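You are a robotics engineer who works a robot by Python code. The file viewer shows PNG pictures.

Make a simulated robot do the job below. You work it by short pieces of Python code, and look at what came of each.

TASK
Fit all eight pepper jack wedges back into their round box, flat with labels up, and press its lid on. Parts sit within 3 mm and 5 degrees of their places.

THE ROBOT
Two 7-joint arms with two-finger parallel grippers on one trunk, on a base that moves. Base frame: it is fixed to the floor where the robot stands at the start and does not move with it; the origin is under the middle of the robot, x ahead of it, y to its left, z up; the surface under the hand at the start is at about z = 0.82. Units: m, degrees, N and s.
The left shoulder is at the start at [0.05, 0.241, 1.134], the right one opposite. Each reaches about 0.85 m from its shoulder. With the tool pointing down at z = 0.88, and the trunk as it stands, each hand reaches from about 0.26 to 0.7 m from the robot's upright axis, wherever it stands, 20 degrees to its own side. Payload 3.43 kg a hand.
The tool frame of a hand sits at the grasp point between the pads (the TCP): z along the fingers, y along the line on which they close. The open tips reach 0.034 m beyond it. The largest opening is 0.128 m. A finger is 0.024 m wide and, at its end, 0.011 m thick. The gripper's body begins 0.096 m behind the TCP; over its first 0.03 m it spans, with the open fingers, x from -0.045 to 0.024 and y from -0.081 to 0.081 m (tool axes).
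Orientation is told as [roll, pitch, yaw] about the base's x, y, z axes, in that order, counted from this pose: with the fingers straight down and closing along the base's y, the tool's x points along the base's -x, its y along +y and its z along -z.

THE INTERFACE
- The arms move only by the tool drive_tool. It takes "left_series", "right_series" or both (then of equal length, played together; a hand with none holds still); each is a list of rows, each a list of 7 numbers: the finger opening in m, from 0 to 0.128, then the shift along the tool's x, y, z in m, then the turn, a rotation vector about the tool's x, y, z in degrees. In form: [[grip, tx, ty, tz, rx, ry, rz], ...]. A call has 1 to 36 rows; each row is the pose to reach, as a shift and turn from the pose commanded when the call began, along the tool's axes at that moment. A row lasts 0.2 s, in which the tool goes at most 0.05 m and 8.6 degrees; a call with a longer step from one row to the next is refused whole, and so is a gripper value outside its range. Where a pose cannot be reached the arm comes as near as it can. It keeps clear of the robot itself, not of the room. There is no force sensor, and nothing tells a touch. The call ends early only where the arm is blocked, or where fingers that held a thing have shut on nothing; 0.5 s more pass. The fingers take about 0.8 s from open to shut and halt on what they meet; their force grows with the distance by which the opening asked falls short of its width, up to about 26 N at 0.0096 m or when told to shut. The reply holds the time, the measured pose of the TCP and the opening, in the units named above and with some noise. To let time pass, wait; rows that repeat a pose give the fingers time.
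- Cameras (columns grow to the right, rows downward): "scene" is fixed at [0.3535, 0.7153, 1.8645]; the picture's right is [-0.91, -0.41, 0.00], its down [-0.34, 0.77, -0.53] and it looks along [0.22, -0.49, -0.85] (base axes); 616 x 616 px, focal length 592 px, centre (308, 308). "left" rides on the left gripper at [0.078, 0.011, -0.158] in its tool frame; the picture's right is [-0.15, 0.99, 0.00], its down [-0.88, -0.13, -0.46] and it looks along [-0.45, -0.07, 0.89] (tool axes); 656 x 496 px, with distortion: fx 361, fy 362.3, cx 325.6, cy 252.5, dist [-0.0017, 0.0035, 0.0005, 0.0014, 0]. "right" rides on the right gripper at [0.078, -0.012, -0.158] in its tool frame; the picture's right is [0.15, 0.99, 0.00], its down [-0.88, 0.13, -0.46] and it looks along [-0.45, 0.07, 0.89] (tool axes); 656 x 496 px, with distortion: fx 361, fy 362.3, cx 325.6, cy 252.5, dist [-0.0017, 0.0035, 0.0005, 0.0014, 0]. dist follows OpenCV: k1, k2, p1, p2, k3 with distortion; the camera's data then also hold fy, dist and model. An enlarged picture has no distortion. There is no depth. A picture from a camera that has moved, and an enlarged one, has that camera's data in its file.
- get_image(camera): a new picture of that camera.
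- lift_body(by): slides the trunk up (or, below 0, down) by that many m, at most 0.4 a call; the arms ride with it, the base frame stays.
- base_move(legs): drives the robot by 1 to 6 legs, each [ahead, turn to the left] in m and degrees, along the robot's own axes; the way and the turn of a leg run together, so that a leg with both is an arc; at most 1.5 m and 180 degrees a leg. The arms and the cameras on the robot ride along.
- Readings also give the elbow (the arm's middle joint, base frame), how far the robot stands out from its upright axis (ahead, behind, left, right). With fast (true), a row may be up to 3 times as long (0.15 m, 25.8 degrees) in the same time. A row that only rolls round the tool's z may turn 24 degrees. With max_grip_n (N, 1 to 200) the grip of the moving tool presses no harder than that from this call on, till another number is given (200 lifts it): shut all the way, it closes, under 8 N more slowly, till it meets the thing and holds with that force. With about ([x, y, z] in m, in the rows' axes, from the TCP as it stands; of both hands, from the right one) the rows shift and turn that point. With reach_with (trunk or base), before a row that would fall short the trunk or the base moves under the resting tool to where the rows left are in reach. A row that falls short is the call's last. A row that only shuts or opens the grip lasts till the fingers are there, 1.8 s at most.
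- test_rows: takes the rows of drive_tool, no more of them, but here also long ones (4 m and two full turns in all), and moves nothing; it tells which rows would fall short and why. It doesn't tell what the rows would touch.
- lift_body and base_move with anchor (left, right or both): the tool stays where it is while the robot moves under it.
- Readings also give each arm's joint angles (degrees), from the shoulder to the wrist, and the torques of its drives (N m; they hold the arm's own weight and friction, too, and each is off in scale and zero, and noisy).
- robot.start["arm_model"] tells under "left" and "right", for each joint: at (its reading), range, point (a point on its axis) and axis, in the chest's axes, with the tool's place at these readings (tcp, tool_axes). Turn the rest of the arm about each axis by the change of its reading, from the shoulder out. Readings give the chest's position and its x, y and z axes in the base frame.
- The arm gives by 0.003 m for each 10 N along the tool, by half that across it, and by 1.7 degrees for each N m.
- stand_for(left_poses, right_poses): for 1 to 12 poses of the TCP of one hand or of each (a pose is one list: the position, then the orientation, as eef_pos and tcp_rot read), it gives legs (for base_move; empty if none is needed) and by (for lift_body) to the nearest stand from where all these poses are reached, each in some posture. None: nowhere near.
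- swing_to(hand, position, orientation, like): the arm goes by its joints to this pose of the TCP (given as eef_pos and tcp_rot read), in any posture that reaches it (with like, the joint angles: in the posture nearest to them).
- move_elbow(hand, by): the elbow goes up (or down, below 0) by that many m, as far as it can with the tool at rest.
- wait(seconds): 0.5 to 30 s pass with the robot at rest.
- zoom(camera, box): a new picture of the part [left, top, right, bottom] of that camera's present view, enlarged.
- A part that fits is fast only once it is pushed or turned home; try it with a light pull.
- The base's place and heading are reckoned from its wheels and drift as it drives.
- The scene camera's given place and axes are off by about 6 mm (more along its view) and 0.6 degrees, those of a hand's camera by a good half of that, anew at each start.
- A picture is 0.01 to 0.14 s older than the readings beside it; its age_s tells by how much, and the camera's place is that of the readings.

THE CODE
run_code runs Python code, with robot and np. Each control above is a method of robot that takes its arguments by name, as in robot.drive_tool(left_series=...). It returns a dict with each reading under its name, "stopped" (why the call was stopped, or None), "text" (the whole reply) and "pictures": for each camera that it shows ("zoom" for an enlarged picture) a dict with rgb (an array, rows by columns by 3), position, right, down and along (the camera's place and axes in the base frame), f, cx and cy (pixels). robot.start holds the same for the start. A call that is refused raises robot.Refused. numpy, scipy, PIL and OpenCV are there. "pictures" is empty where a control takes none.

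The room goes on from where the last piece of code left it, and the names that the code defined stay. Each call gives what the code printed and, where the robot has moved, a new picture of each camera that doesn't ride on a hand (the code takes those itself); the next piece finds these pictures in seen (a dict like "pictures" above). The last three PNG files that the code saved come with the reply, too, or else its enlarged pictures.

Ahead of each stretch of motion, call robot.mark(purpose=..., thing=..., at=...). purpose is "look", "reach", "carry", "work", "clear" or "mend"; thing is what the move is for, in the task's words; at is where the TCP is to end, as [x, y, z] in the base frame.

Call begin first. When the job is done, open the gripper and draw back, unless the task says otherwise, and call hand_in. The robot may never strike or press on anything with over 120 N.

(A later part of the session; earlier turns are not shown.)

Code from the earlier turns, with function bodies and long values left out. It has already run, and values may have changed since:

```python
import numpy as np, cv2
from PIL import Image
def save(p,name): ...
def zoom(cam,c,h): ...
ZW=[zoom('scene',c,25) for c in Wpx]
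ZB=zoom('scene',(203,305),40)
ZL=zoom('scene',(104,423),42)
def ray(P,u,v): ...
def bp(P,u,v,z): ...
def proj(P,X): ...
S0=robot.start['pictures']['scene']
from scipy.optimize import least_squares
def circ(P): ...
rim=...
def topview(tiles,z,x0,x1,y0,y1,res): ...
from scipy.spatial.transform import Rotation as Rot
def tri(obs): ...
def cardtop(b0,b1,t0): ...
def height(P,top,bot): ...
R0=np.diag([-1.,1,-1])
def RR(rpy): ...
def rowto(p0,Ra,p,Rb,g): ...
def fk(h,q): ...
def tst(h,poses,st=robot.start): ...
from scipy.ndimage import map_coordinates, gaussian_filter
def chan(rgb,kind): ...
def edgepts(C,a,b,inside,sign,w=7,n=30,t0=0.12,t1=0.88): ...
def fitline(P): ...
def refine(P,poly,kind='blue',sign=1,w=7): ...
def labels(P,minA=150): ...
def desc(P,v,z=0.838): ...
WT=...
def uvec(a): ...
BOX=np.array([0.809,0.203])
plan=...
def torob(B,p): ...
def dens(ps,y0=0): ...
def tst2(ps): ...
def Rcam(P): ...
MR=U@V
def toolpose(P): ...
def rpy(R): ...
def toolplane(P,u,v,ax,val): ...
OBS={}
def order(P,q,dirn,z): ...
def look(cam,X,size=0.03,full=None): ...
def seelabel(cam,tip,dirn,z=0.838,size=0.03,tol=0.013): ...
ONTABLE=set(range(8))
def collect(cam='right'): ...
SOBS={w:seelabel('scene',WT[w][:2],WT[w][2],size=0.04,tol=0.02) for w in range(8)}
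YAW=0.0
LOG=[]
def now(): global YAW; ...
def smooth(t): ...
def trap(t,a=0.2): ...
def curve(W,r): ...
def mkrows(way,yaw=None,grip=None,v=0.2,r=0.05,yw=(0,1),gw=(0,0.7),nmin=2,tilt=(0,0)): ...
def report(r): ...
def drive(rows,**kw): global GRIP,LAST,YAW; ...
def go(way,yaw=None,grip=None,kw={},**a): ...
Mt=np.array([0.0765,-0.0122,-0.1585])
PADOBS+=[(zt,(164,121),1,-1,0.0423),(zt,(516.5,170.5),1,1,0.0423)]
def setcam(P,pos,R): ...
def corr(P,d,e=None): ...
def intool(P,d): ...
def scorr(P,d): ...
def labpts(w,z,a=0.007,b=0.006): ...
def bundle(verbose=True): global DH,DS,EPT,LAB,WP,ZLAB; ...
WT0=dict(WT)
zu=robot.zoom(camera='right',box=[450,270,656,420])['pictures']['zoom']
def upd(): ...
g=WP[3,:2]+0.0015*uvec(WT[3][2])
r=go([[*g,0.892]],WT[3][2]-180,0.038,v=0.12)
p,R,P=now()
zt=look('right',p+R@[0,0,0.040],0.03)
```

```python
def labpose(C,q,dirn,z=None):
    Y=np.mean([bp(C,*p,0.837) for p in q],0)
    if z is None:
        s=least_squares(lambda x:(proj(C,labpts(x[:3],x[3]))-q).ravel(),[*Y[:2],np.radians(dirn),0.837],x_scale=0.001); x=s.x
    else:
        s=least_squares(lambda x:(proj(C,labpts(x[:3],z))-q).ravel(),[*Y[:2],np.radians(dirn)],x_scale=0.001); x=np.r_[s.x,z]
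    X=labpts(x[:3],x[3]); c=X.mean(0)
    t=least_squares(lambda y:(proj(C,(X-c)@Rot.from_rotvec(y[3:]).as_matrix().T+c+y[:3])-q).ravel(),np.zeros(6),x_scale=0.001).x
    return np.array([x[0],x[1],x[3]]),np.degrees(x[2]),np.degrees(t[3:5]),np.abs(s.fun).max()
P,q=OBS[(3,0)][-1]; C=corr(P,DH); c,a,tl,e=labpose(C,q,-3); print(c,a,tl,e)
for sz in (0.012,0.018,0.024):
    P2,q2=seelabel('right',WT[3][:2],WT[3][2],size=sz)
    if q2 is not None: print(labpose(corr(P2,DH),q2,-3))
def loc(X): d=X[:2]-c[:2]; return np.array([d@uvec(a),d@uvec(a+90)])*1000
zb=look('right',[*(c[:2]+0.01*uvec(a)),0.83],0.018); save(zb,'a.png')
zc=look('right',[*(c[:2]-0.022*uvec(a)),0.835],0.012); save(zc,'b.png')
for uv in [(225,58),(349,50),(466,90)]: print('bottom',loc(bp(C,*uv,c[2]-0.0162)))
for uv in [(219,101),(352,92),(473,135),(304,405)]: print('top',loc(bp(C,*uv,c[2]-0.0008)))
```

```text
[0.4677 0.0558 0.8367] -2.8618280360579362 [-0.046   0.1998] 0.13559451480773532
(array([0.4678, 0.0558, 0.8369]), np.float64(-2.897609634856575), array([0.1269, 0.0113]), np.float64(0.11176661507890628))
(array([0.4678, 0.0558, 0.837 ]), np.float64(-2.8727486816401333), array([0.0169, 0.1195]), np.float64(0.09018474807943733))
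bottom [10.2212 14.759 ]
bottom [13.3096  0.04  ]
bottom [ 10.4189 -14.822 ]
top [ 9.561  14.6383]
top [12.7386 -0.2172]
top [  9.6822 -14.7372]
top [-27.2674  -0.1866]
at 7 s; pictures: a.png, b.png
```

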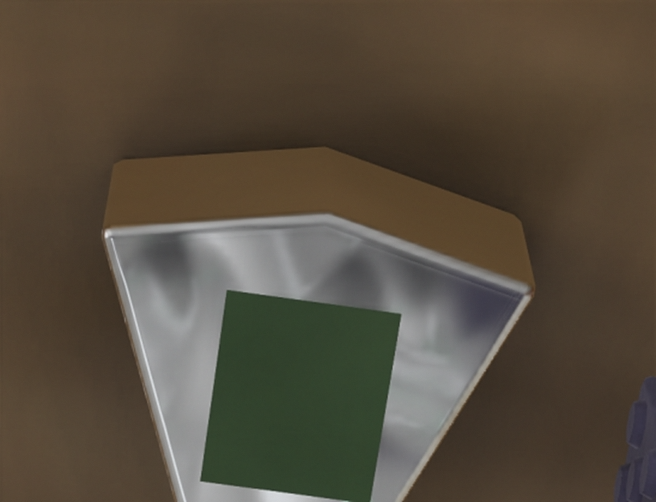

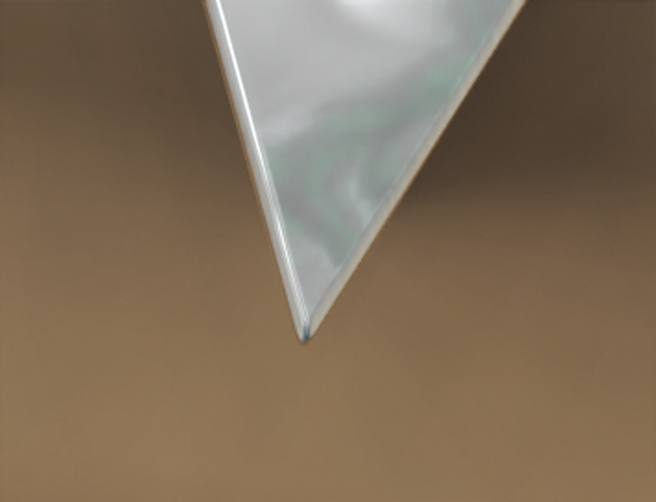

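```python
def eline(Pz,a_,b_,inside,kind,sign,z):
    Cc=gaussian_filter(chan(Pz['rgb'],kind),1.0); E=edgepts(Cc,a_,b_,inside,sign,w=6); m,d=fitline(E); Cz=corr(Pz,DH)
    A=loc(bp(Cz,*(m-50*d),z)); B=loc(bp(Cz,*(m+50*d),z)); k=(B[0]-A[0])/(B[1]-A[1]); return round(np.degrees(np.arctan(k)),2), round(A[0]-k*A[1],2)
print('back bottom',eline(zb,(122,160),(326,147),(320,190),'red',1,0.8205),eline(zb,(326,147),(515,214),(320,190),'red',1,0.8205))
print('back top',eline(zb,(106,229),(330,213),(320,260),'blue',1,0.8358),eline(zb,(330,213),(530,284),(320,260),'blue',1,0.8358))
print('sides',eline(P,(221,103),(303,403),(340,200),'blue',1,0.8358),eline(P,(472,137),(306,403),(340,200),'blue',1,0.8358))
g=c[:2]+0.002*uvec(a)
robot.mark(purpose='reach',thing='pepper jack wedge',at=[*map(float,g),0.8635])
rows,ps=mkrows([[*g,c[2]-0.0005-0.007+0.034]],a-180,None,v=0.08)
rows.append([0.0]+rows[-1][1:]); print(np.round(rows,4))
r=drive(rows,max_grip_n=9)
def wedge_here(guess_c,guess_dir,size=0.016):
    out=[]
    for sz in (size,size*1.3):
        Pz,q=seelabel('right',np.array(guess_c[:2])-0.027*uvec(guess_dir),guess_dir,z=guess_c[2],size=sz)
        if q is None: continue
        Cz=corr(Pz,DH); Y=np.mean([bp(Cz,*p,guess_c[2]) for p in q],0)
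        x=least_squares(lambda x:(proj(Cz,labpts(x[:3],x[3]))-q).ravel(),[*Y[:2],np.radians(guess_dir),guess_c[2]],x_scale=0.001).x
        X=labpts(x[:3],x[3]); cc=X.mean(0)
        t=least_squares(lambda y:(proj(Cz,(X-cc)@Rot.from_rotvec(y[3:]).as_matrix().T+cc+y[:3])-q).ravel(),np.zeros(6),x_scale=0.001).x
        out.append([x[0],x[1],x[3],np.degrees(x[2]),*np.degrees(t[3:5])])
    if not out: return None
    o=np.mean(out,0); return o[:3],o[3],o[4:]
def inhand(flip):
    p,R,_=now(); d=YAW+(180 if flip else 0)
    cc,aa,tl=wedge_here([*(p[:2]-0.002*uvec(d)),p[2]-0.027],d)
    h=R.T@(cc-p); print('in hand (mm)',(h*1000).round(2),'turn',round(aa-d,2),'tilt',tl.round(1)); return h,aa-YAW
def shot(name,size=0.035,dz=0.034):
    p,R,_=now(); z=look('right',p+R@[0,0,dz],size); save(z,name); return z
inhand(True); shot('a.png');
```

```text
back bottom (np.float64(-11.86), np.float64(13.28)) (np.float64(11.97), np.float64(13.3))
back top (np.float64(-11.95), np.float64(12.91)) (np.float64(12.04), np.float64(12.99))
sides (np.float64(68.45), np.float64(-27.54)) (np.float64(-68.17), np.float64(-27.66))
[[ 0.038   0.0006  0.0002  0.0081  0.0256 -0.0158  0.0095]
 [ 0.038   0.0015  0.0005  0.0197  0.073  -0.045   0.0219]
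 [ 0.038   0.0021  0.0007  0.0278  0.0986 -0.0608  0.0314]
 [ 0.      0.0021  0.0007  0.0278  0.0986 -0.0608  0.0314]]
t 9.2 stopped None | tool [0.4712 0.0547 0.8641] [ -0.42  -0.22 177.09] | read [0.4702, 0.0556, 0.864] [-0.4, -0.2, 177.1] w 0.029
   q [108.9, -6.7, -124.3, 72.5, -57.5, 63.5, 68.4] elbow [0.343, -0.1873, 1.2247] chest [0.0001, 0.0007, 1.1347]
in hand (mm) [-5.48 -0.13 29.36] turn -0.9 tilt [0.9 4.3]
at 9 s; pictures: scene, a.png
```

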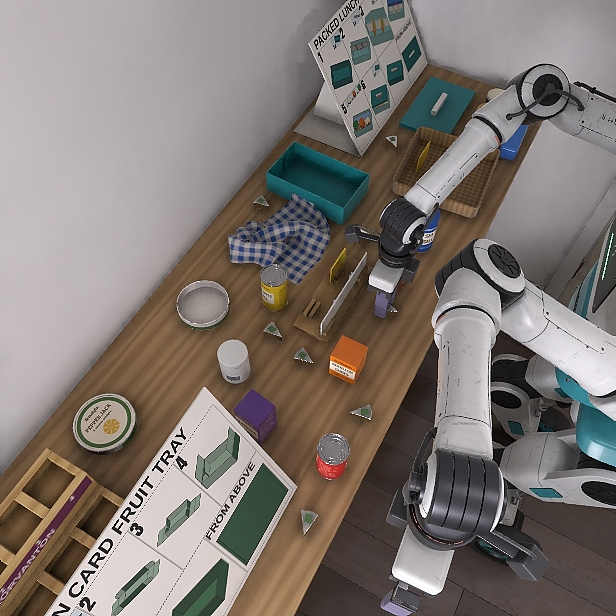

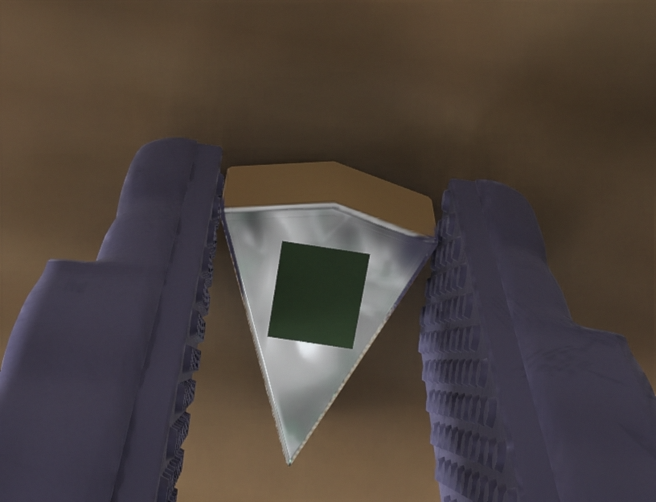

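```python
ims=[]
for sz in (0.012,0.016,0.02,0.028):
    P2,q2=seelabel('right',WT[3][:2],WT[3][2],size=sz)
    im=P2['rgb'].copy()
    if q2 is not None:
        print(sz,labpose(corr(P2,DH),q2,-3))
        for u in q2: cv2.drawMarker(im,tuple(int(round(t)) for t in u),(255,0,0),0,10,1)
    ims.append(cv2.resize(im,(656,502)))
Image.fromarray(np.vstack([np.hstack(ims[:2]),np.hstack(ims[2:])])).save('a.png')
zs=zoom('scene',(387,307),20); save(zs,'b.png')
print(LAST['text'])
```

```text
0.012 (array([0.4658, 0.0553, 0.835 ]), np.float64(-3.8042325149101983), array([1.0162, 4.0245]), np.float64(2.3470281195847917))
0.016 (array([0.4657, 0.0553, 0.8348]), np.float64(-3.808446654465189), array([0.8358, 4.2806]), np.float64(1.7624219312240257))
0.02 (array([0.4656, 0.0553, 0.8347]), np.float64(-3.8344841967265118), array([0.9574, 4.2902]), np.float64(1.4421027213809339))
0.028 (array([0.4655, 0.0553, 0.8345]), np.float64(-3.808530503442337), array([0.8092, 4.2721]), np.float64(1.012169712480329))
time: 9.2
left_eef_pos: [0.2884, 0.539, 1.1234]
left_tcp_rot: [0.0, 0.0, 0.0]
left_width: 0.1282
left_joint angles: [115.0, -1.2, 71.2, 94.8, 62.5, 105.3, 78.5]
left_joint torques: [9.64, -2.43, -6.01, -2.06, -0.05, 0.01, -0.03]
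left_elbow: [0.3293, 0.2532, 1.2713]
right_eef_pos: [0.4702, 0.0556, 0.864]
right_tcp_rot: [-0.4, -0.2, 177.1]
right_width: 0.029
right_joint angles: [108.9, -6.7, -124.3, 72.5, -57.5, 63.5, 68.4]
right_joint torques: [13.38, 2.61, 4.62, -2.53, -0.02, 0.01, 0.04]
right_elbow: [0.343, -0.1873, 1.2247]
right joints allow a turn about the tool's z of: [110.0, -240.0]
trunk travel left (down, up): [-0.306, 0.095]
robot x, y, heading: [0.0004, -0.0012, 0.1]
stands out: [0.572, 0.28, 0.619, 0.297]
chest position: [0.0001, 0.0007, 1.1347]
chest axes: [[1.0, 0.0, 0.0], [0.0, 1.0, 0.0], [0.0, 0.0, 1.0]]
at 9 s; pictures: a.png, b.png
```

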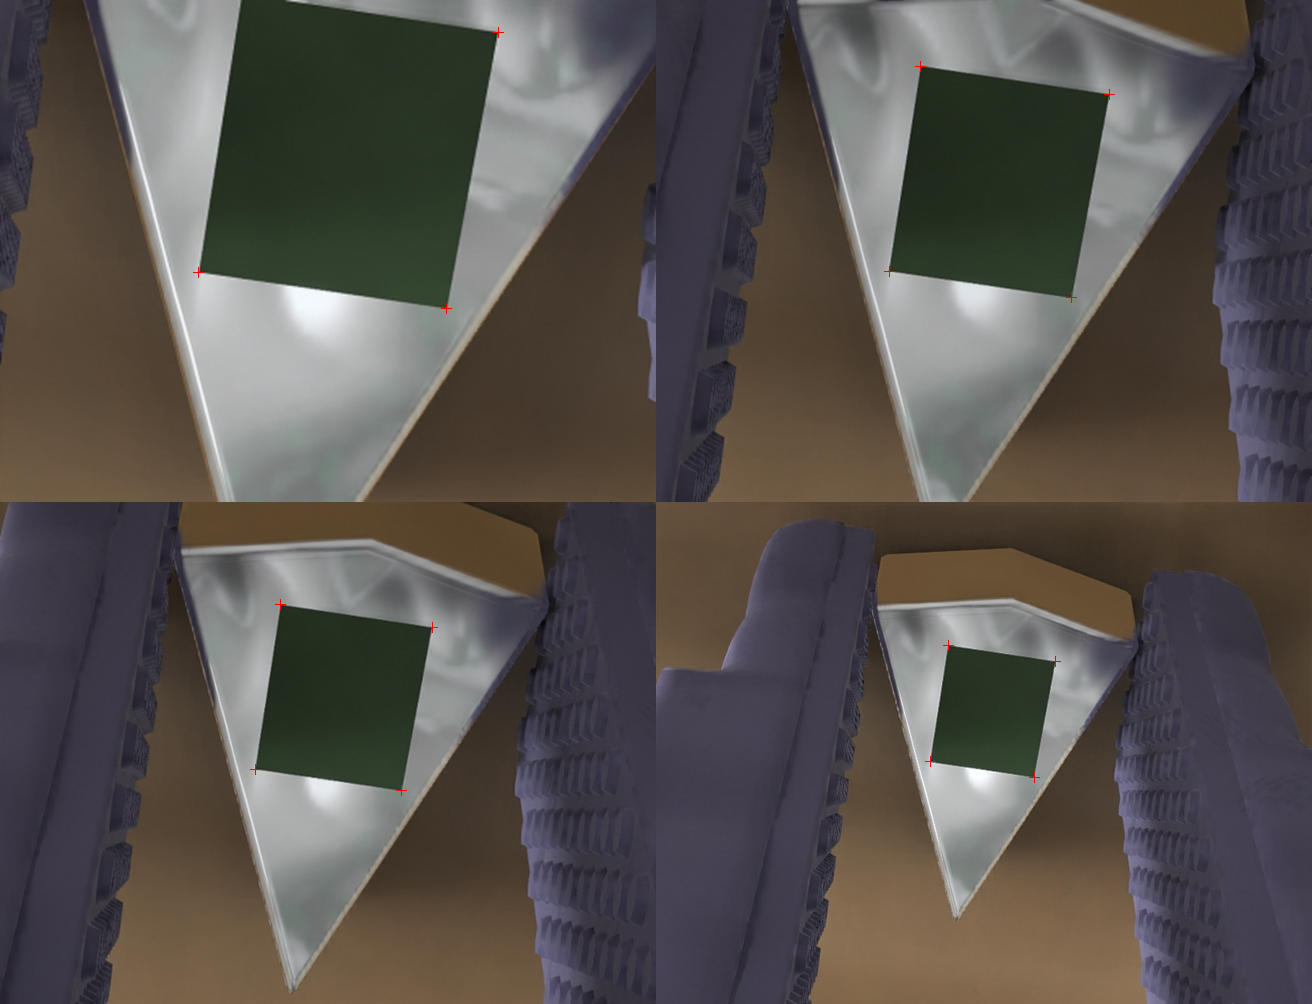

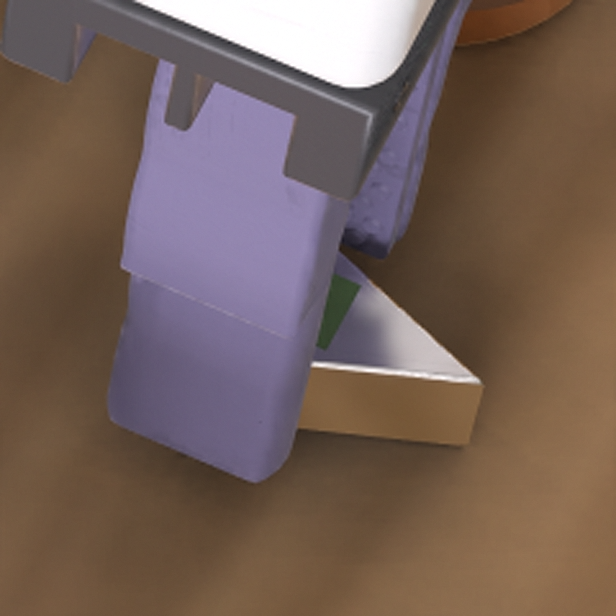

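```python
def pose6(Cz,q,guess_dir,z=0.837):
    Y=np.mean([bp(Cz,*p,z) for p in q],0); L=labpts([0,0,0],0)
    def Rw(x): return Rot.from_euler('xyz',x[3:]).as_matrix()
    s=least_squares(lambda x:(proj(Cz,L@Rw(x).T+x[:3])-q).ravel(),[*Y,0,0,np.radians(guess_dir)],x_scale=0.001)
    return np.r_[s.x[:3],np.degrees(s.x[3:])]
print(pose6(corr(P2,DH),q2,-3))
A=scorr(ZW[3],DS); B=scorr(zs,DS)
T0=bp(A,444,367,0.836); print('tip before',T0,'would be at',proj(B,T0),'bottom',proj(B,bp(A,433,418,0.8205)))
print('tip now',tri([(B,481,384),(corr(P2,DH),300,415)]))
print(toolpose(P2)[0])
for l in LOG: print(((l[0]-l[2])*1000).round(1), (l[1]-rpy(l[3])).round(2))
for qq in ([118.7, -4.2, -117.3, 73.8, -52.8, 73.6, 68.2],[112.1, -6.5, -122.8, 73.6, -56.1, 65.9, 69.0],[108.9, -6.7, -124.3, 72.5, -57.5, 63.5, 68.4]):
    t,R_,_=fk('right',qq); print(t+[0,0,1.134],rpy(R_))
```

```text
[ 0.4643  0.0552  0.8315  0.5163  4.3174 -4.011 ]
tip before [0.4399 0.0579 0.836 ] would be at [[478.0212 381.7748]] bottom [[464.2712 445.5247]]
tip now [0.4394 0.0573 0.8349]
[0.4712 0.0547 0.8641]
[ 0.8  0.  -1.3] [-0.07  0.14 -0.03]
[-1.6  1.8  0.2] [ 0.    0.14 -0.07]
[-1.   0.9 -0.1] [0.02 0.02 0.01]
[0.4608 0.0568 0.9647] [  0.0509   0.0603 177.1212]
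[0.4663 0.0572 0.8903] [  0.1638   0.0761 177.0569]
[0.4706 0.0556 0.8636] [ -0.4125  -0.2354 177.0799]
at 9 s; pictures: none, as the robot has not moved
```

```python
def inhand(flip,show=True):
    p,R,_=now(); d=YAW+(180 if flip else 0); out=[]
    gc=np.array([*(p[:2]-0.002*uvec(d)),p[2]-0.028])
    for sz in (0.016,0.019,0.022):
        Pz=look('right',gc,sz); best=None
        for q in labels(Pz):
            e=np.linalg.norm(np.mean([bp(Pz,*u,gc[2]) for u in q],0)-gc)
            if e<0.011 and (best is None or e<best[0]): best=(e,order(Pz,q,d,gc[2]))
        if best is None: continue
        q=best[1]; Ct=intool(Pz,DH); Ct=setcam(Ct,R0@Ct['position'],R0@Rcam(Ct))   # tool frame, z up
        s=least_squares(lambda x:(proj(Ct,labpts(x[:3],x[3],0.007,x[4]))-q).ravel(),[0,0,np.pi if flip else 0,-0.028,0.006],x_scale=0.001); x=s.x
        out.append([x[0],x[1],x[3],np.degrees(x[2]),x[4]*2,np.abs(s.fun).max()])
    o=np.median(out,0); h=R0@o[:3]
    if show: print('in hand (mm)',(h*1000).round(2),'dir-yaw',o[3].round(2),'label w',(o[4]*1000).round(2),'res',o[5].round(2),len(out))
    return h,o[3]
inhand(True)
p,R,_=now(); print('expected',R.T@(c-p)*1000)
# base path: turn, then arc
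def legs_end(legs,B=(0,0,0)):
    x,y,h=B
    for d,t in legs:
        k=np.sinc(np.radians(t)/2/np.pi); x+=d*k*np.cos(np.radians(h+t/2)); y+=d*k*np.sin(np.radians(h+t/2)); h+=t
    return np.array([x,y,h])
for legs in ([[0,60],[0.21,-15]],[[0,70],[0.215,-25]],[[0,75],[0.215,-30]],[[0,50],[0.17,0]]):
    B=legs_end(legs); S=B[:2]+0.246*uvec(B[2]-78.3); print(legs,B,'shoulder',S,'edge gap',0.341-B[:2]@uvec(-5.6),[round(float(np.linalg.norm(WP[w,:2]-S)),3) for w in range(8)],np.linalg.norm(BOX-S))
```

```text
in hand (mm) [-4.51 -0.24 27.17] dir-yaw 179.04 label w 11.66 res 0.23 3
expected [-3.4333 -0.7053 27.4043]
[[0, 60], [0.21, -15]] [ 0.1275  0.1661 45.    ] shoulder [0.3331 0.0311] edge gap 0.23034459099240265 [0.531, 0.513, 0.277, 0.136, 0.366, 0.315, 0.273, 0.487] 0.5060202400606153
[[0, 70], [0.215, -25]] [ 0.1146  0.1799 45.    ] shoulder [0.3202 0.0448] edge gap 0.2444963488004107 [0.55, 0.529, 0.295, 0.147, 0.372, 0.316, 0.265, 0.476] 0.5137394738785142
[[0, 75], [0.215, -30]] [ 0.1063  0.1841 45.    ] shoulder [0.3119 0.049 ] edge gap 0.2531936517306911 [0.558, 0.538, 0.304, 0.155, 0.377, 0.321, 0.264, 0.474] 0.520417633990456
[[0, 50], [0.17, 0]] [ 0.1093  0.1302 50.    ] shoulder [0.3259 0.0136] edge gap 0.24495560941776057 [0.521, 0.516, 0.276, 0.147, 0.381, 0.331, 0.292, 0.505] 0.518926753890578
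at 9 s; pictures: 233_zoom.png, 235_zoom.png, 237_zoom.png
```

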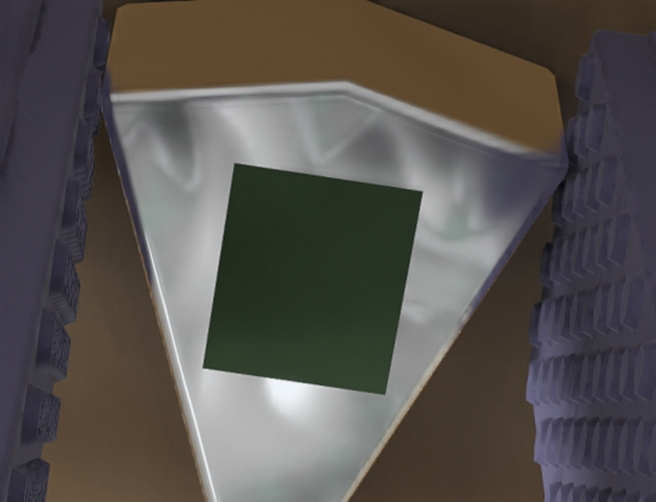

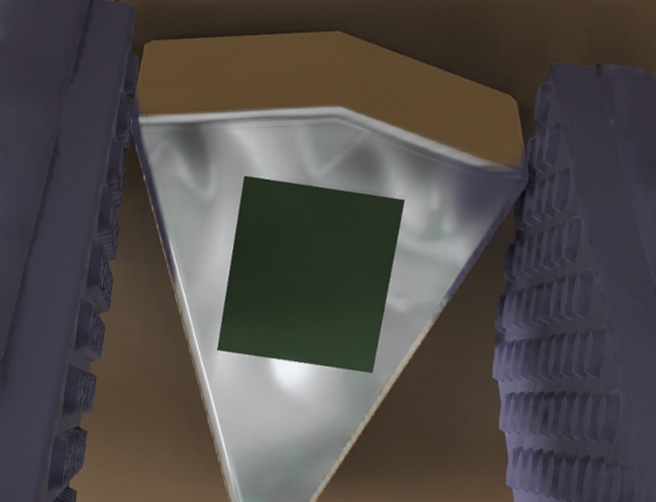

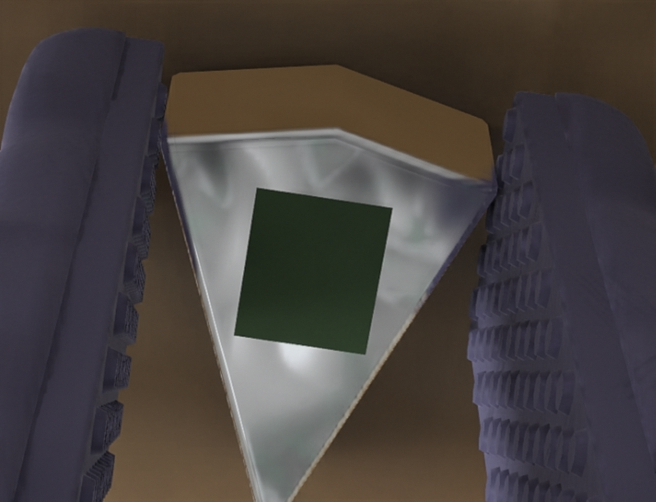

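```python
def tst3(ps):
    p0,Ra,_=now(); out=[]; prev=np.array([*p0,YAW])
    for p in ps:
        p=np.array(p,float); n=int(abs(p[3]-prev[3])//100)+1
        for k in range(1,n+1): out.append(prev+(p-prev)*k/n)
        prev=p
    rows=[[0.0,*map(float,Ra.T@(p[:3]-p0)),0,0,float(-(p[3]-YAW))] for p in out]
    try: return str(len(rows))+' '+robot.test_rows(right_series=rows)['text'][:200]
    except robot.Refused as e: return 'refused '+str(e)
for legs in ([[0,60],[0.19,-20]],[[0,65],[0.19,-25]]):
    Bs=[legs_end([[0,legs[0][1]*t]]) for t in (0.33,0.66,1)]+[legs_end([legs[0],[legs[1][0]*t,legs[1][1]*t]]) for t in (0.33,0.66,1)]
    B=Bs[-1]; print(B)
    for H in ([0.575,0.02,0.99,-120],[0.56,0.05,0.99,-120]):
        print(H,tst3([[0.47,0.055,0.98,-183],H]+[torob(b,H) for b in Bs]+[torob(B,[0.81,0.235,0.99,-95.6]),torob(B,[0.81,0.235,0.87,-95.6])]))
    prev=[0.81,0.235,0.99,-95.6]
    for w,yp,sl,ys in plan[1:]:
        g=WP[w,:2]; s=BOX+0.032*uvec(sl)
        ps=[torob(B,p) for p in (prev,[*g,0.98,yp],[*g,0.866,yp],[*g,0.99,yp],[*s,0.99,ys],[*s,0.87,ys])]; prev=[*s,0.98,ys]
        print(w,tst3(ps))
Image.fromarray(np.zeros((8,8,3),np.uint8)).save('a.png')
```

```text
[ 0.1215  0.1448 40.    ]
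[0.575, 0.02, 0.99, -120] 10 every row is in reach
[0.56, 0.05, 0.99, -120] 10 every row is in reach
0 6 every row is in reach
1 6 every row is in reach
6 7 every row is in reach
4 7 every row is in reach
7 6 every row is in reach
5 6 every row is in reach
2 7 every row is in reach
[ 0.1147  0.1495 40.    ]
[0.575, 0.02, 0.99, -120] 10 every row is in reach
[0.56, 0.05, 0.99, -120] 10 every row is in reach
0 6 every row is in reach
1 6 every row is in reach
6 7 every row is in reach
4 7 every row is in reach
7 6 every row is in reach
5 6 every row is in reach
2 7 every row is in reach
at 9 s; pictures: scene, a.png
```

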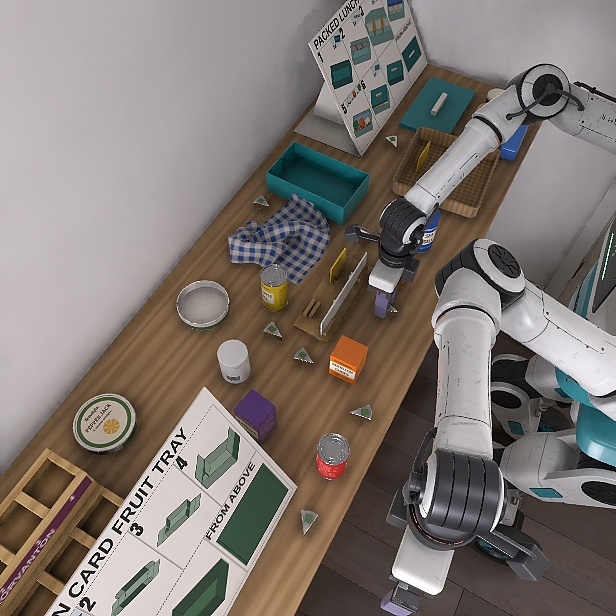

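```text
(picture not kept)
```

```python
robot.mark(purpose='carry',thing='pepper jack wedge',at=[0.815,0.235,0.868])
p,_,_=now()
r=go([[p[0],p[1],0.985],[0.555,0.055,0.985]],-140,None,yw=(0.35,1),r=0.04)
H=inhand(True); shot('a.png'); ONTABLE.discard(3); print(collect()); save(now()[2],'b.png')
```

```text
t 11.9 stopped None | tool [0.5559 0.0569 0.9843] [   0.42   -0.11 -140.2 ] | read [0.5537, 0.0574, 0.9849] [0.4, 0.0, -140.2] w 0.029
   q [107.7, -13.7, -112.6, 37.0, -58.8, 88.7, 7.1] elbow [0.3334, -0.148, 1.2182] chest [0.0001, 0.0007, 1.1347]
in hand (mm) [-4.41 -0.25 26.99] dir-yaw 179.03 label w 11.66 res 0.18 3
[(2, array([ 0.581 , -0.0978]))]
at 12 s; pictures: scene, a.png, b.png
```

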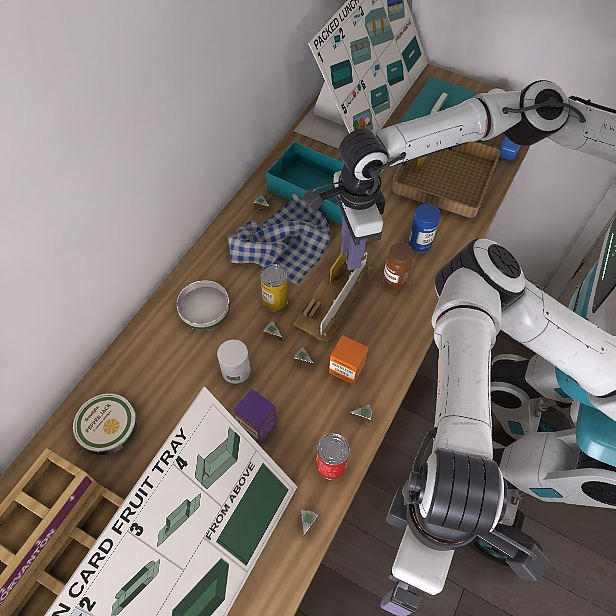

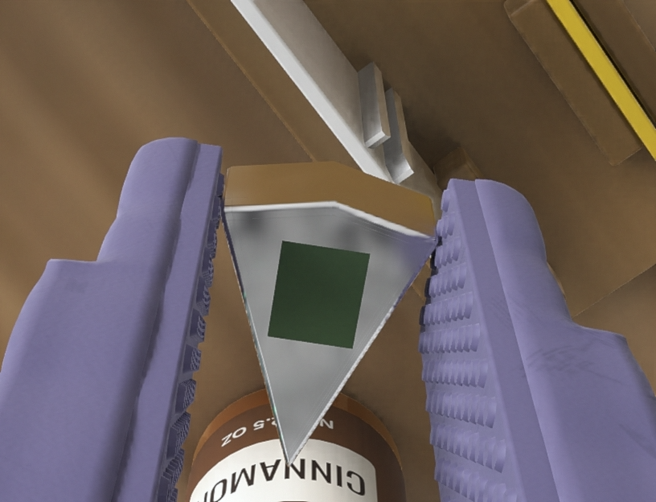

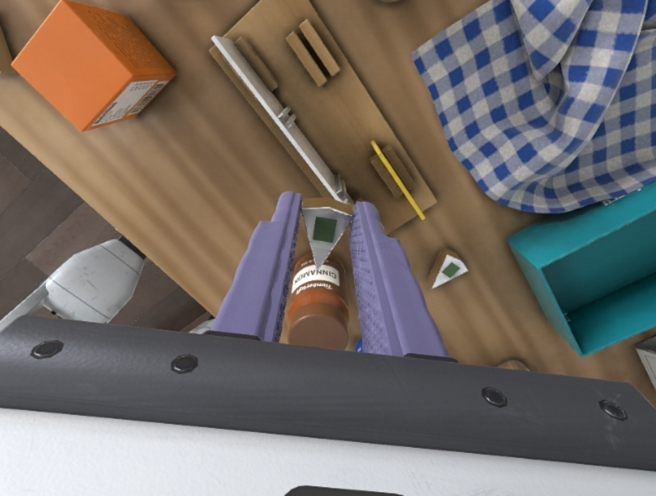

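```python
robot.mark(purpose='carry',thing='pepper jack wedge',at=[0.815,0.235,0.868])
r=robot.base_move(legs=[[0,60],[0.19,-20]],anchor='right'); print(r['text']); report(r)
EPOCH=1
H=inhand(True); print(collect()); save(now()[2],'b.png')
```

```text
time: 25.2
left_eef_pos: [-0.0133, 0.7424, 1.1222]
left_tcp_rot: [-0.1, -0.1, 40.6]
left_width: 0.1282
left_joint angles: [114.6, -1.0, 70.7, 94.7, 62.9, 105.9, 78.3]
left_joint torques: [9.97, -2.11, -5.6, -2.58, -0.04, 0.04, -0.08]
left_elbow: [0.2034, 0.553, 1.2676]
right_eef_pos: [0.5532, 0.0579, 0.9853]
right_tcp_rot: [0.3, -0.4, -140.2]
right_width: 0.029
right_joint angles: [153.0, 90.7, -131.4, 136.7, -74.3, 105.6, 49.2]
right_joint torques: [4.6, -6.82, 5.02, -0.35, -0.01, 0.06, 0.04]
right_elbow: [0.5302, -0.2289, 1.14]
trunk travel left (down, up): [-0.305, 0.096]
robot x, y, heading: [0.1153, 0.1484, 40.6]
stands out: [0.394, 0.28, 0.619, 0.614]
chest position: [0.119, 0.1457, 1.1333]
chest axes: [[0.7583, 0.6519, -0.0001], [-0.6519, 0.7583, 0.0], [0.0, 0.0001, 1.0]]
t 25.2 stopped None | tool [0.5552 0.0564 0.9849] [   0.28   -0.39 -140.11] | read [0.5532, 0.0579, 0.9853] [0.3, -0.4, -140.2] w 0.029
   q [153.0, 90.7, -131.4, 136.7, -74.3, 105.6, 49.2] elbow [0.5302, -0.2289, 1.14] chest [0.119, 0.1457, 1.1333]
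in hand (mm) [-4.4  -0.25 26.83] dir-yaw 179.04 label w 11.66 res 0.19 3
[(2, array([ 0.5802, -0.1   ]))]
at 25 s; pictures: scene, b.png
```

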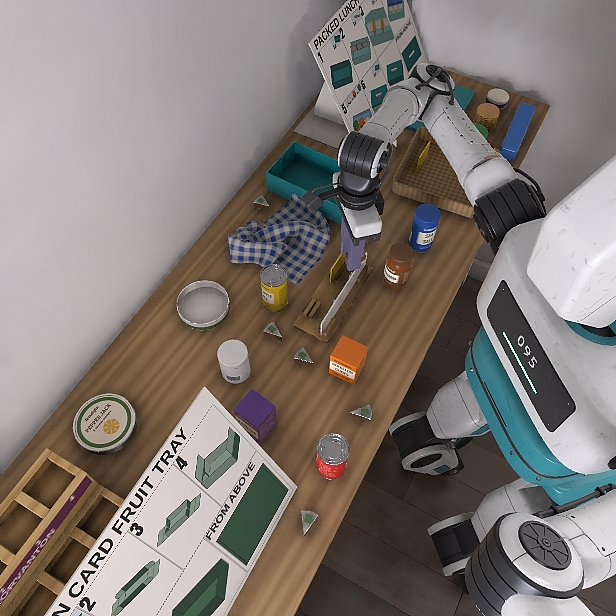

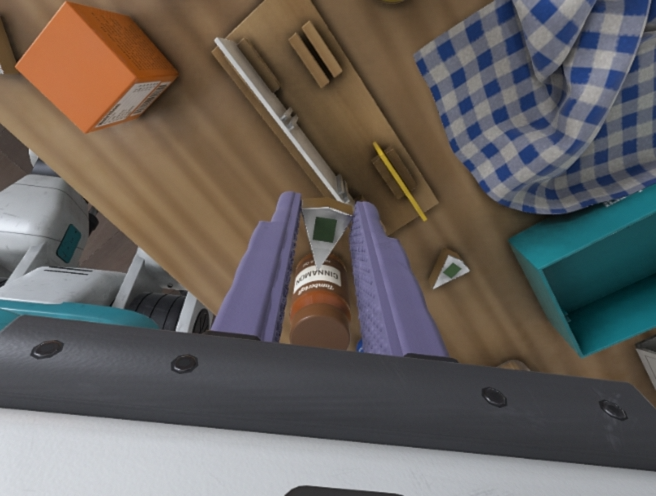

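```python
def ringedge(C,c,rad,z,kind,sign,angs,w=0.002,sig=1.0):
    I=gaussian_filter(chan(C['rgb'],kind),sig); s=np.linspace(-w,w,81); out=[]; Hh,Ww=I.shape
    for a in angs:
        X=np.c_[np.array(c[:2])+(rad+s)[:,None]*uvec(a),np.full(len(s),z)]; uv=proj(C,X)
        if uv.min()<2 or uv[:,0].max()>Ww-3 or uv[:,1].max()>Hh-3: continue
        g=sign*np.gradient(map_coordinates(I,[uv[:,1],uv[:,0]],order=1)); k=np.argmax(g)
        if 3<k<77:
            ww=np.clip(g[k-4:k+5]-.5*g[k],0,None); out.append([*(ww@uv[k-4:k+5]/ww.sum()),a,g[k]])
    return np.array(out)
def rcirc(P):
    P=np.array(P); f=lambda c: np.hypot(P[:,0]-c[0],P[:,1]-c[1])-c[2]
    s=least_squares(f,[*P[:,:2].mean(0),0.05]); s=least_squares(f,s.x,loss='cauchy',f_scale=0.0002); return s.x, np.median(np.abs(s.fun))
ZB2=scorr(zoom('scene',(203,305),34),DS)
cb,_=rcirc([bp(scorr(ZB,DS),*q,0.844) for q in rim]); print(cb)
E=ringedge(ZB2,cb,cb[2],0.844,'blue',-1,np.arange(-125,35,3))
E2=ringedge(ZB2,cb,cb[2]-0.001,0.844,'blue',1,np.arange(70,200,3))
E3=ringedge(ZB2,cb,cb[2],0.8205,'green',-1,np.arange(75,195,3))
for z in (0.842,0.844,0.846): print(z,'outer far',rcirc([bp(ZB2,*e[:2],z) for e in E]),'inner near',rcirc([bp(ZB2,*e[:2],z) for e in E2]))
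print('bottom',rcirc([bp(ZB2,*e[:2],0.8205) for e in E3]))
im=ZB2['rgb'].copy()
for e in np.r_[E,E2,E3]: cv2.circle(im,(int(round(e[0])),int(round(e[1]))),1,(255,0,0),-1)
Image.fromarray(np.hstack([im,ZB2['rgb']])).save('a.png')
SC=scorr(S0,DS)
print('table back edge',bp(scorr(ZW[1],DS),0,215,0.82),bp(scorr(ZW[1],DS),178,0,0.82),bp(scorr(ZB,DS),0,127,0.82),bp(scorr(ZB,DS),102,0,0.82),bp(scorr(ZL,DS),0,160,0.82))
```

```text
[0.8113 0.2071 0.0529]
0.842 outer far (array([0.8123, 0.2061, 0.0531]), np.float64(4.899556585956713e-05)) inner near (array([0.8123, 0.2063, 0.0519]), np.float64(5.1068058065473904e-05))
0.844 outer far (array([0.8114, 0.2071, 0.053 ]), np.float64(4.889870658493847e-05)) inner near (array([0.8114, 0.2073, 0.0518]), np.float64(5.0976415293679106e-05))
0.846 outer far (array([0.8105, 0.2081, 0.0529]), np.float64(4.880184818002037e-05)) inner near (array([0.8105, 0.2083, 0.0517]), np.float64(5.088476538893036e-05))
bottom (array([0.8117, 0.2067, 0.0533]), np.float64(4.167196354393221e-05))
table back edge [ 0.901  -0.1026  0.82  ] [ 0.8958 -0.1671  0.82  ] [0.9244 0.1855 0.82  ] [0.9212 0.1363 0.82  ] [0.9508 0.5026 0.82  ]
at 25 s; pictures: a.png
```

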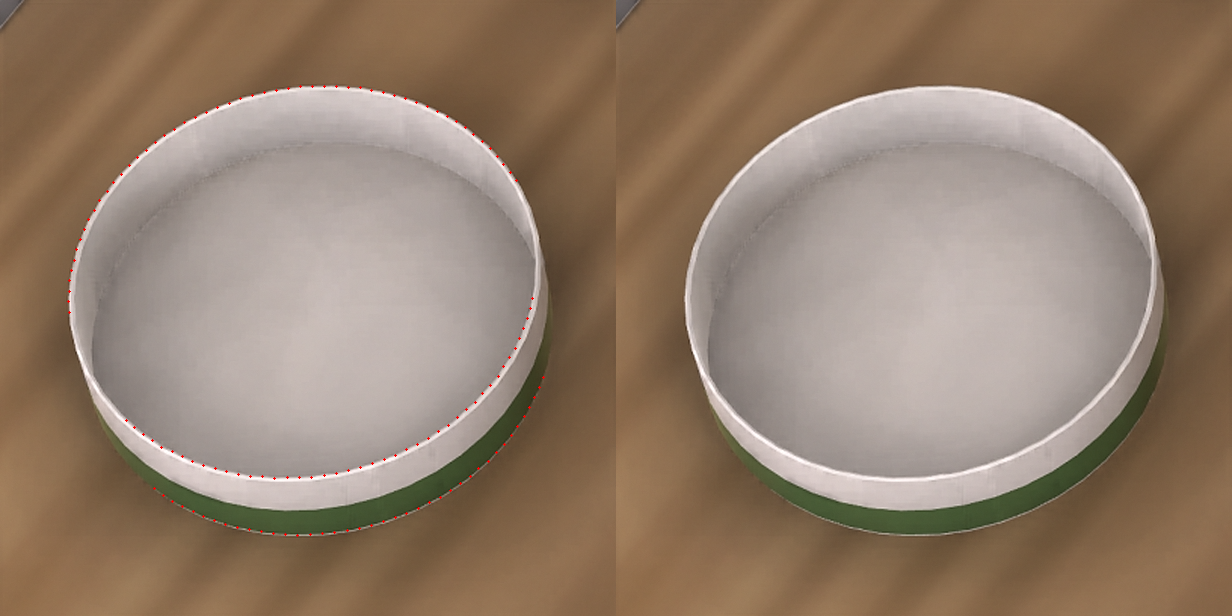

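```python
BOX=np.array([0.8116,0.2068])+[-0.0008,-0.0022]; PH=-4.7
def tcp_for(centre,slot,rl,H):
    h,dy=H; yaw=slot-dy; yaw+=360*round((YAW-yaw)/360)
    return np.array(centre[:2])+rl*uvec(slot)-(RR([0,0,yaw])@h)[:2],yaw
t,yw=tcp_for(BOX,PH+90,0.028,H); print(t,yw)
robot.mark(purpose='carry',thing='pepper jack wedge',at=[*map(float,t),0.866])
r=go([[*t,0.985],[*t,0.895]],yw,None,yw=(0,0.85))
H=inhand(True); print(collect()); save(now()[2],'b.png')
zb=look('right',[*BOX,0.835],0.062); save(zb,'a.png')
```

```text
[0.8136 0.2369] -93.74189893900363
t 28.0 stopped None | tool [0.8126 0.239  0.894 ] [  0.13   0.02 -93.8 ] | read [0.8115, 0.238, 0.8948] [0.1, -0.1, -93.9] w 0.029
   q [103.1, 40.7, -118.1, 58.0, -71.1, 79.1, -32.4] elbow [0.6204, 0.0136, 1.1777] chest [0.1187, 0.1452, 1.1339]
in hand (mm) [-4.53 -0.27 27.01] dir-yaw 179.04 label w 11.65 res 0.21 3
[(4, array([0.6534, 0.2032]))]
at 28 s; pictures: scene, b.png, a.png
```

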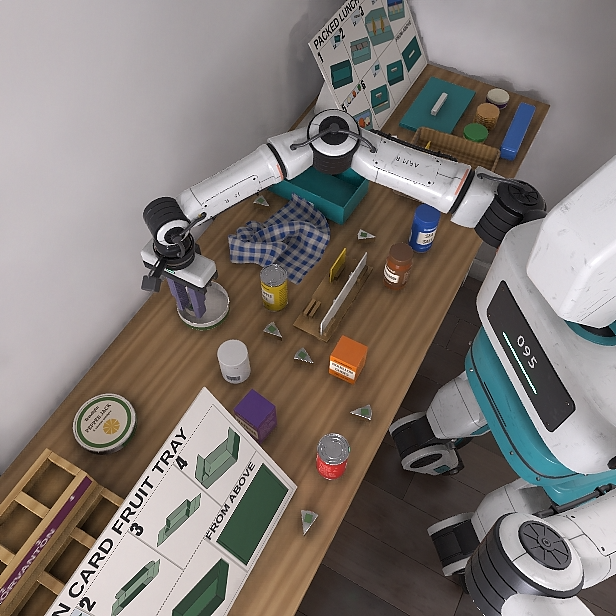

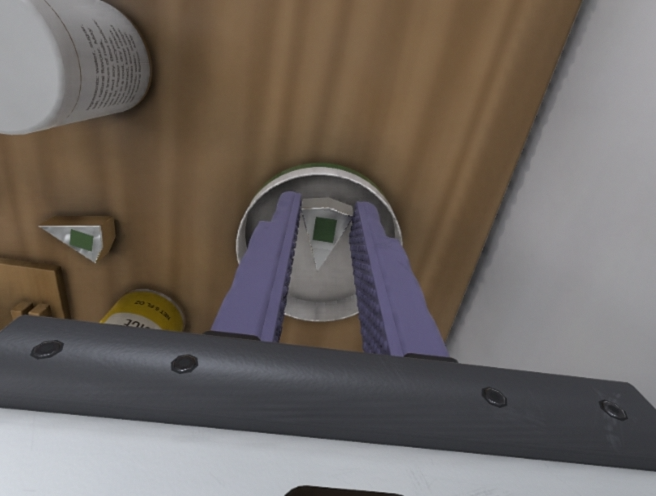

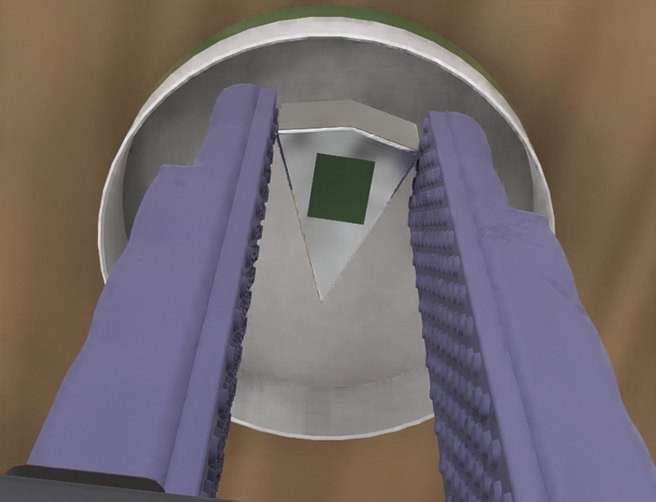

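```python
RO,RI,ZRIM=0.05305,0.05185,0.8435
def fingermask(C):
    I=cv2.GaussianBlur(C['rgb'],(0,0),1.5).astype(float)
    m=((I[...,2]>I[...,1]*1.14)&(I[...,2]>I[...,0]*1.06)).astype(np.uint8)
    return cv2.dilate(cv2.morphologyEx(m,cv2.MORPH_OPEN,np.ones((3,3))),np.ones((15,15)))
def boxfit(c0,name=None,verbose=True):
    C=corr(look('right',[*c0[:2],ZRIM],0.062),DH); m=fingermask(C); c=np.array([*c0[:2],ZRIM]); angs=np.arange(0,360,2.)
    for w in (0.005,0.0025,0.001):
        vis=np.array([(C['position'][:2]-c[:2])@uvec(a)-RO for a in angs])
        Eo=ringedge(C,c,RO,c[2],'blue',-1,angs[vis<-0.004],w=w); Ei=ringedge(C,c,RI,c[2],'blue',1,angs[vis>0.002],w=w)
        E=[(e,RO) for e in Eo]+[(e,RI) for e in Ei]
        E=[(e,r_) for e,r_ in E if not m[int(e[1]),int(e[0])] and e[3]/w>600]
        D=np.array([ray(C,*e[:2]) for e,_ in E]); rr=np.array([r_ for _,r_ in E])
        def f(x,z=None):
            z=x[2] if z is None else z
            X=C['position']+D*((z-C['position'][2])/D[:,2])[:,None]; return np.hypot(X[:,0]-x[0],X[:,1]-x[1])-rr
        s=least_squares(f,c,loss='soft_l1',f_scale=0.0003,x_scale=0.001); s=least_squares(f,s.x,loss='cauchy',f_scale=0.00015,x_scale=0.001); c=s.x
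    if name:
        im=C['rgb'].copy()
        for (e,_),rs in zip(E,s.fun): cv2.circle(im,(int(round(e[0])),int(round(e[1]))),1,(255,0,0) if abs(rs)<0.0003 else (0,255,255),-1)
        Image.fromarray(im).save(name)
    if verbose: print('box',c,'n',len(E),'inl',int((np.abs(s.fun)<0.0003).sum()),'med mm',(np.median(np.abs(s.fun))*1000).round(3))
    return c,C
cb,C=boxfit(BOX,'a.png')
# floor height from the foot of the far wall
Cz=corr(zb,DH)
for uv in [(260,379),(310,386),(370,384),(415,373),(122,200),(124,175)]:
    z=least_squares(lambda z:np.linalg.norm(bp(Cz,*uv,z[0])[:2]-cb[:2])-RI,[0.822],x_scale=0.001).x[0]; print('floor below rim',round((cb[2]-z)*1000,1))
print('w4',wedge_here([0.654,0.202,0.8367],WT[4][2]))
p,R,_=now(); print('tcp rel box',(p-cb)[:2]@uvec(PH+90),(p-cb)[:2]@uvec(PH+180),p[2]-cb[2])
Ct=intool(zb,DH)
for uv in [(258,86),(240,84),(225,88),(217,100),(211,120)]:
    d=ray(Ct,*uv); o=Ct['position']; print('finger',(o+d*(0.034-o[2])/d[2])*1000,(o+d*(0.012-o[0])/d[0])*1000)
print('wall',[bp(corr(now()[2],DH),*uv,0.82) for uv in [(583,0),(515,180),(450,350)]])
```

```text
code25:8: RuntimeWarning: invalid value encountered in divide
  ww=np.clip(g[k-4:k+5]-.5*g[k],0,None); out.append([*(ww@uv[k-4:k+5]/ww.sum()),a,g[k]])
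Traceback (most recent call last):
  File "code27", line 24, in <module>
    cb,C=boxfit(BOX,'a.png')
         ~~~~~~^^^^^^^^^^^^^
  File "code27", line 12, in boxfit
    E=[(e,r_) for e,r_ in E if not m[int(e[1]),int(e[0])] and e[3]/w>600]
                                     ~~~^^^^^^
ValueError: cannot convert float NaN to integer
at 28 s; pictures: 347_zoom.png
```

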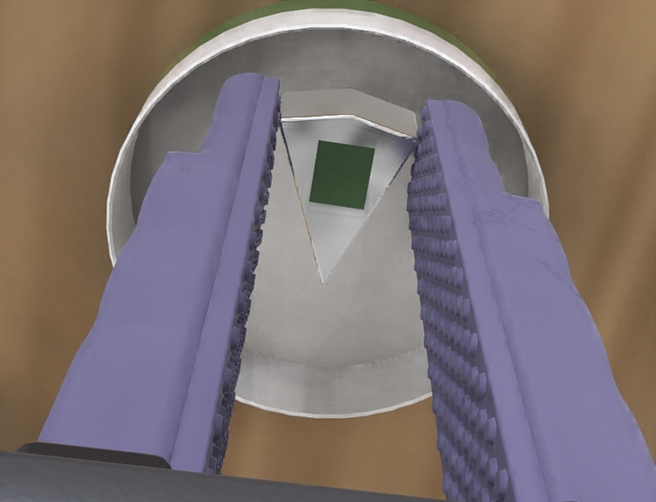

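```python
def ringedge(C,c,rad,z,kind,sign,angs,w=0.002,sig=1.0):
    I=gaussian_filter(chan(C['rgb'],kind),sig); s=np.linspace(-w,w,81); out=[]; Hh,Ww=I.shape
    for a in angs:
        X=np.c_[np.array(c[:2])+(rad+s)[:,None]*uvec(a),np.full(len(s),z)]; uv=proj(C,X)
        if uv.min()<2 or uv[:,0].max()>Ww-3 or uv[:,1].max()>Hh-3: continue
        g=sign*np.gradient(map_coordinates(I,[uv[:,1],uv[:,0]],order=3,prefilter=False)); k=np.argmax(g)
        if 3<k<77 and g[k]>1e-3:
            ww=np.clip(g[k-4:k+5]-.5*g[k],0,None); out.append([*(ww@uv[k-4:k+5]/ww.sum()),a,g[k]])
    return np.array(out)
cb,C=boxfit(BOX,'a.png')
Cz=corr(zb,DH)
for uv in [(260,379),(310,386),(370,384),(415,373),(122,200),(124,175)]:
    z=least_squares(lambda z:np.linalg.norm(bp(Cz,*uv,z[0])[:2]-cb[:2])-RI,[0.822],x_scale=0.001).x[0]; print('floor below rim',round((cb[2]-z)*1000,1))
print('w4',wedge_here([0.654,0.202,0.8367],WT[4][2]))
p,R,_=now(); print('tcp rel box',(p-cb)[:2]@uvec(PH+90),(p-cb)[:2]@uvec(PH+180),p[2]-cb[2])
Ct=intool(zb,DH)
for uv in [(258,86),(240,84),(225,88),(217,100),(211,120)]:
    d=ray(Ct,*uv); o=Ct['position']; print('finger',(o+d*(0.034-o[2])/d[2])*1000,(o+d*(0.012-o[0])/d[0])*1000)
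print('wall',[bp(corr(now()[2],DH),*uv,0.82) for uv in [(583,0),(515,180),(450,350)]])
```

```text
box [0.8108 0.2073 0.8444] n 109 inl 102 med mm 0.067
floor below rim 20.2
floor below rim 21.6
floor below rim 21.2
floor below rim 20.2
floor below rim 23.0
floor below rim 24.4
w4 (array([0.6561, 0.2025, 0.8372]), np.float64(-17.44007380891795), array([ 0.0433, -0.0831]))
tcp rel box 0.03170161158432064 0.0008337566923924085 0.04955295668764592
finger [ 12.0726 -19.0445  34.    ] [ 12.     -19.0543  34.2184]
finger [ 11.9793 -22.5953  34.    ] [ 12.     -22.5913  33.9379]
finger [ 10.7475 -25.4496  34.    ] [ 12.     -25.1583  30.3078]
finger [  8.0585 -26.8089  34.    ] [ 12.     -25.8487  22.8495]
finger [  3.714  -27.6547  34.    ] [ 12.     -25.661   11.9931]
wall [array([0.9385, 0.3543, 0.82  ]), array([0.9335, 0.258 , 0.82  ]), array([0.9248, 0.114 , 0.82  ])]
at 28 s; pictures: a.png
```

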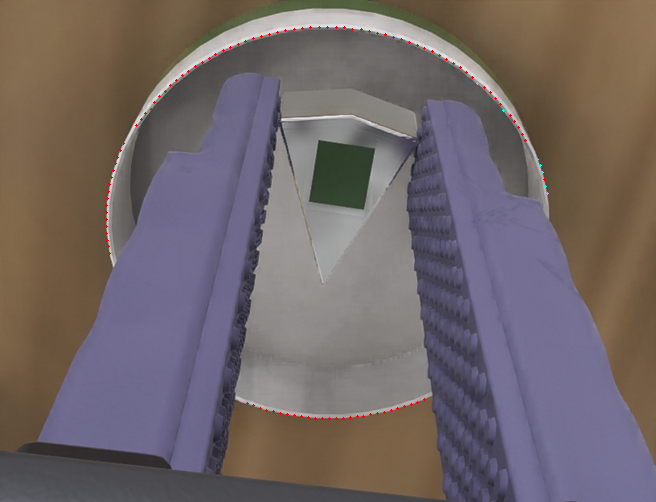

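```python
PH=-5.0
def rel(cb,slot,H):
    p,R,_=now(); L=p+R@H[0]-cb; T=p+R@[0,0,0.034]-cb
    print('label radial %.2f lateral %.2f below rim %.2f | dir err %.2f | tips radial %.2f below rim %.2f'%(L[:2]@uvec(slot)*1e3,L[:2]@uvec(slot+90)*1e3,-L[2]*1e3,(YAW+H[1]-slot+180)%360-180,T[:2]@uvec(slot)*1e3,-T[2]*1e3))
t,yw=tcp_for(cb,PH+90,0.0275,H)
r=go([[*t,0.8672]],yw,None,v=0.05,tilt=None)
cb,C=boxfit(cb,'a.png'); H=inhand(True); rel(cb,PH+90,H); print('w4',wedge_here([0.654,0.202,0.8367],WT[4][2]))
```

```text
t 29.0 stopped None | tool [0.8137 0.2376 0.876 ] [  0.19   0.21 -93.84] | read [0.8119, 0.2374, 0.8782] [0.1, 0.3, -93.9] w 0.029
   q [100.8, 40.4, -117.8, 56.9, -71.3, 77.2, -33.0] elbow [0.6224, 0.0133, 1.1704] chest [0.1168, 0.1462, 1.1334]
box [0.8108 0.2072 0.8454] n 107 inl 84 med mm 0.081
in hand (mm) [-4.54 -0.24 27.04] dir-yaw 179.05 label w 11.65 res 0.2 3
label radial 26.21 lateral -0.25 below rim -3.50 | dir err 0.21 | tips radial 30.78 below rim 3.45
w4 (array([0.6557, 0.201 , 0.8362]), np.float64(-17.5142767976966), array([-0.0606, -0.0112]))
at 29 s; pictures: scene, a.png
```

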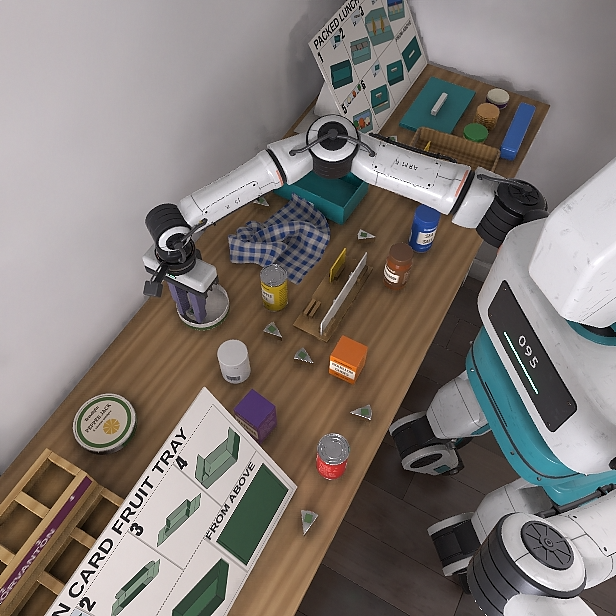

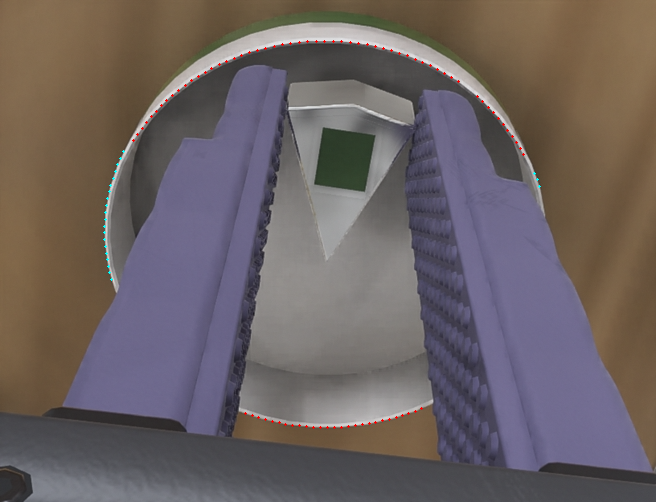

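```python
print(LAST['text'])
p,R,P=now(); print(p,rpy(R))
shot('a.png',0.04)
zs=zoom('scene',(203,305),34); Image.fromarray(np.hstack([zs['rgb'],ZB2['rgb']])).save('b.png')
```

```text
time: 29.0
left_eef_pos: [-0.0145, 0.7423, 1.1227]
left_tcp_rot: [-0.1, -0.2, 40.6]
left_width: 0.1282
left_joint angles: [114.6, -1.0, 70.7, 94.7, 62.9, 105.9, 78.3]
left_joint torques: [9.24, -2.92, -5.7, -1.93, -0.02, -0.07, -0.04]
left_elbow: [0.2012, 0.5517, 1.2722]
right_eef_pos: [0.8119, 0.2374, 0.8782]
right_tcp_rot: [0.1, 0.3, -93.9]
right_width: 0.029
right_joint angles: [100.8, 40.4, -117.8, 56.9, -71.3, 77.2, -33.0]
right_joint torques: [8.09, -1.77, 2.7, -0.87, 0.01, -1.17, 0.08]
right_elbow: [0.6224, 0.0133, 1.1704]
right joints allow a turn about the tool's z of: [210.0, -140.0]
trunk travel left (down, up): [-0.305, 0.096]
robot x, y, heading: [0.1153, 0.1484, 40.6]
stands out: [0.652, 0.28, 0.62, 0.497]
chest position: [0.1168, 0.1462, 1.1334]
chest axes: [[0.7584, 0.6517, 0.0019], [-0.6517, 0.7584, -0.0008], [-0.0019, -0.0006, 1.0]]
[0.8138 0.2377 0.876 ] [  0.1721   0.2049 -93.8344]
at 29 s; pictures: a.png, b.png
```

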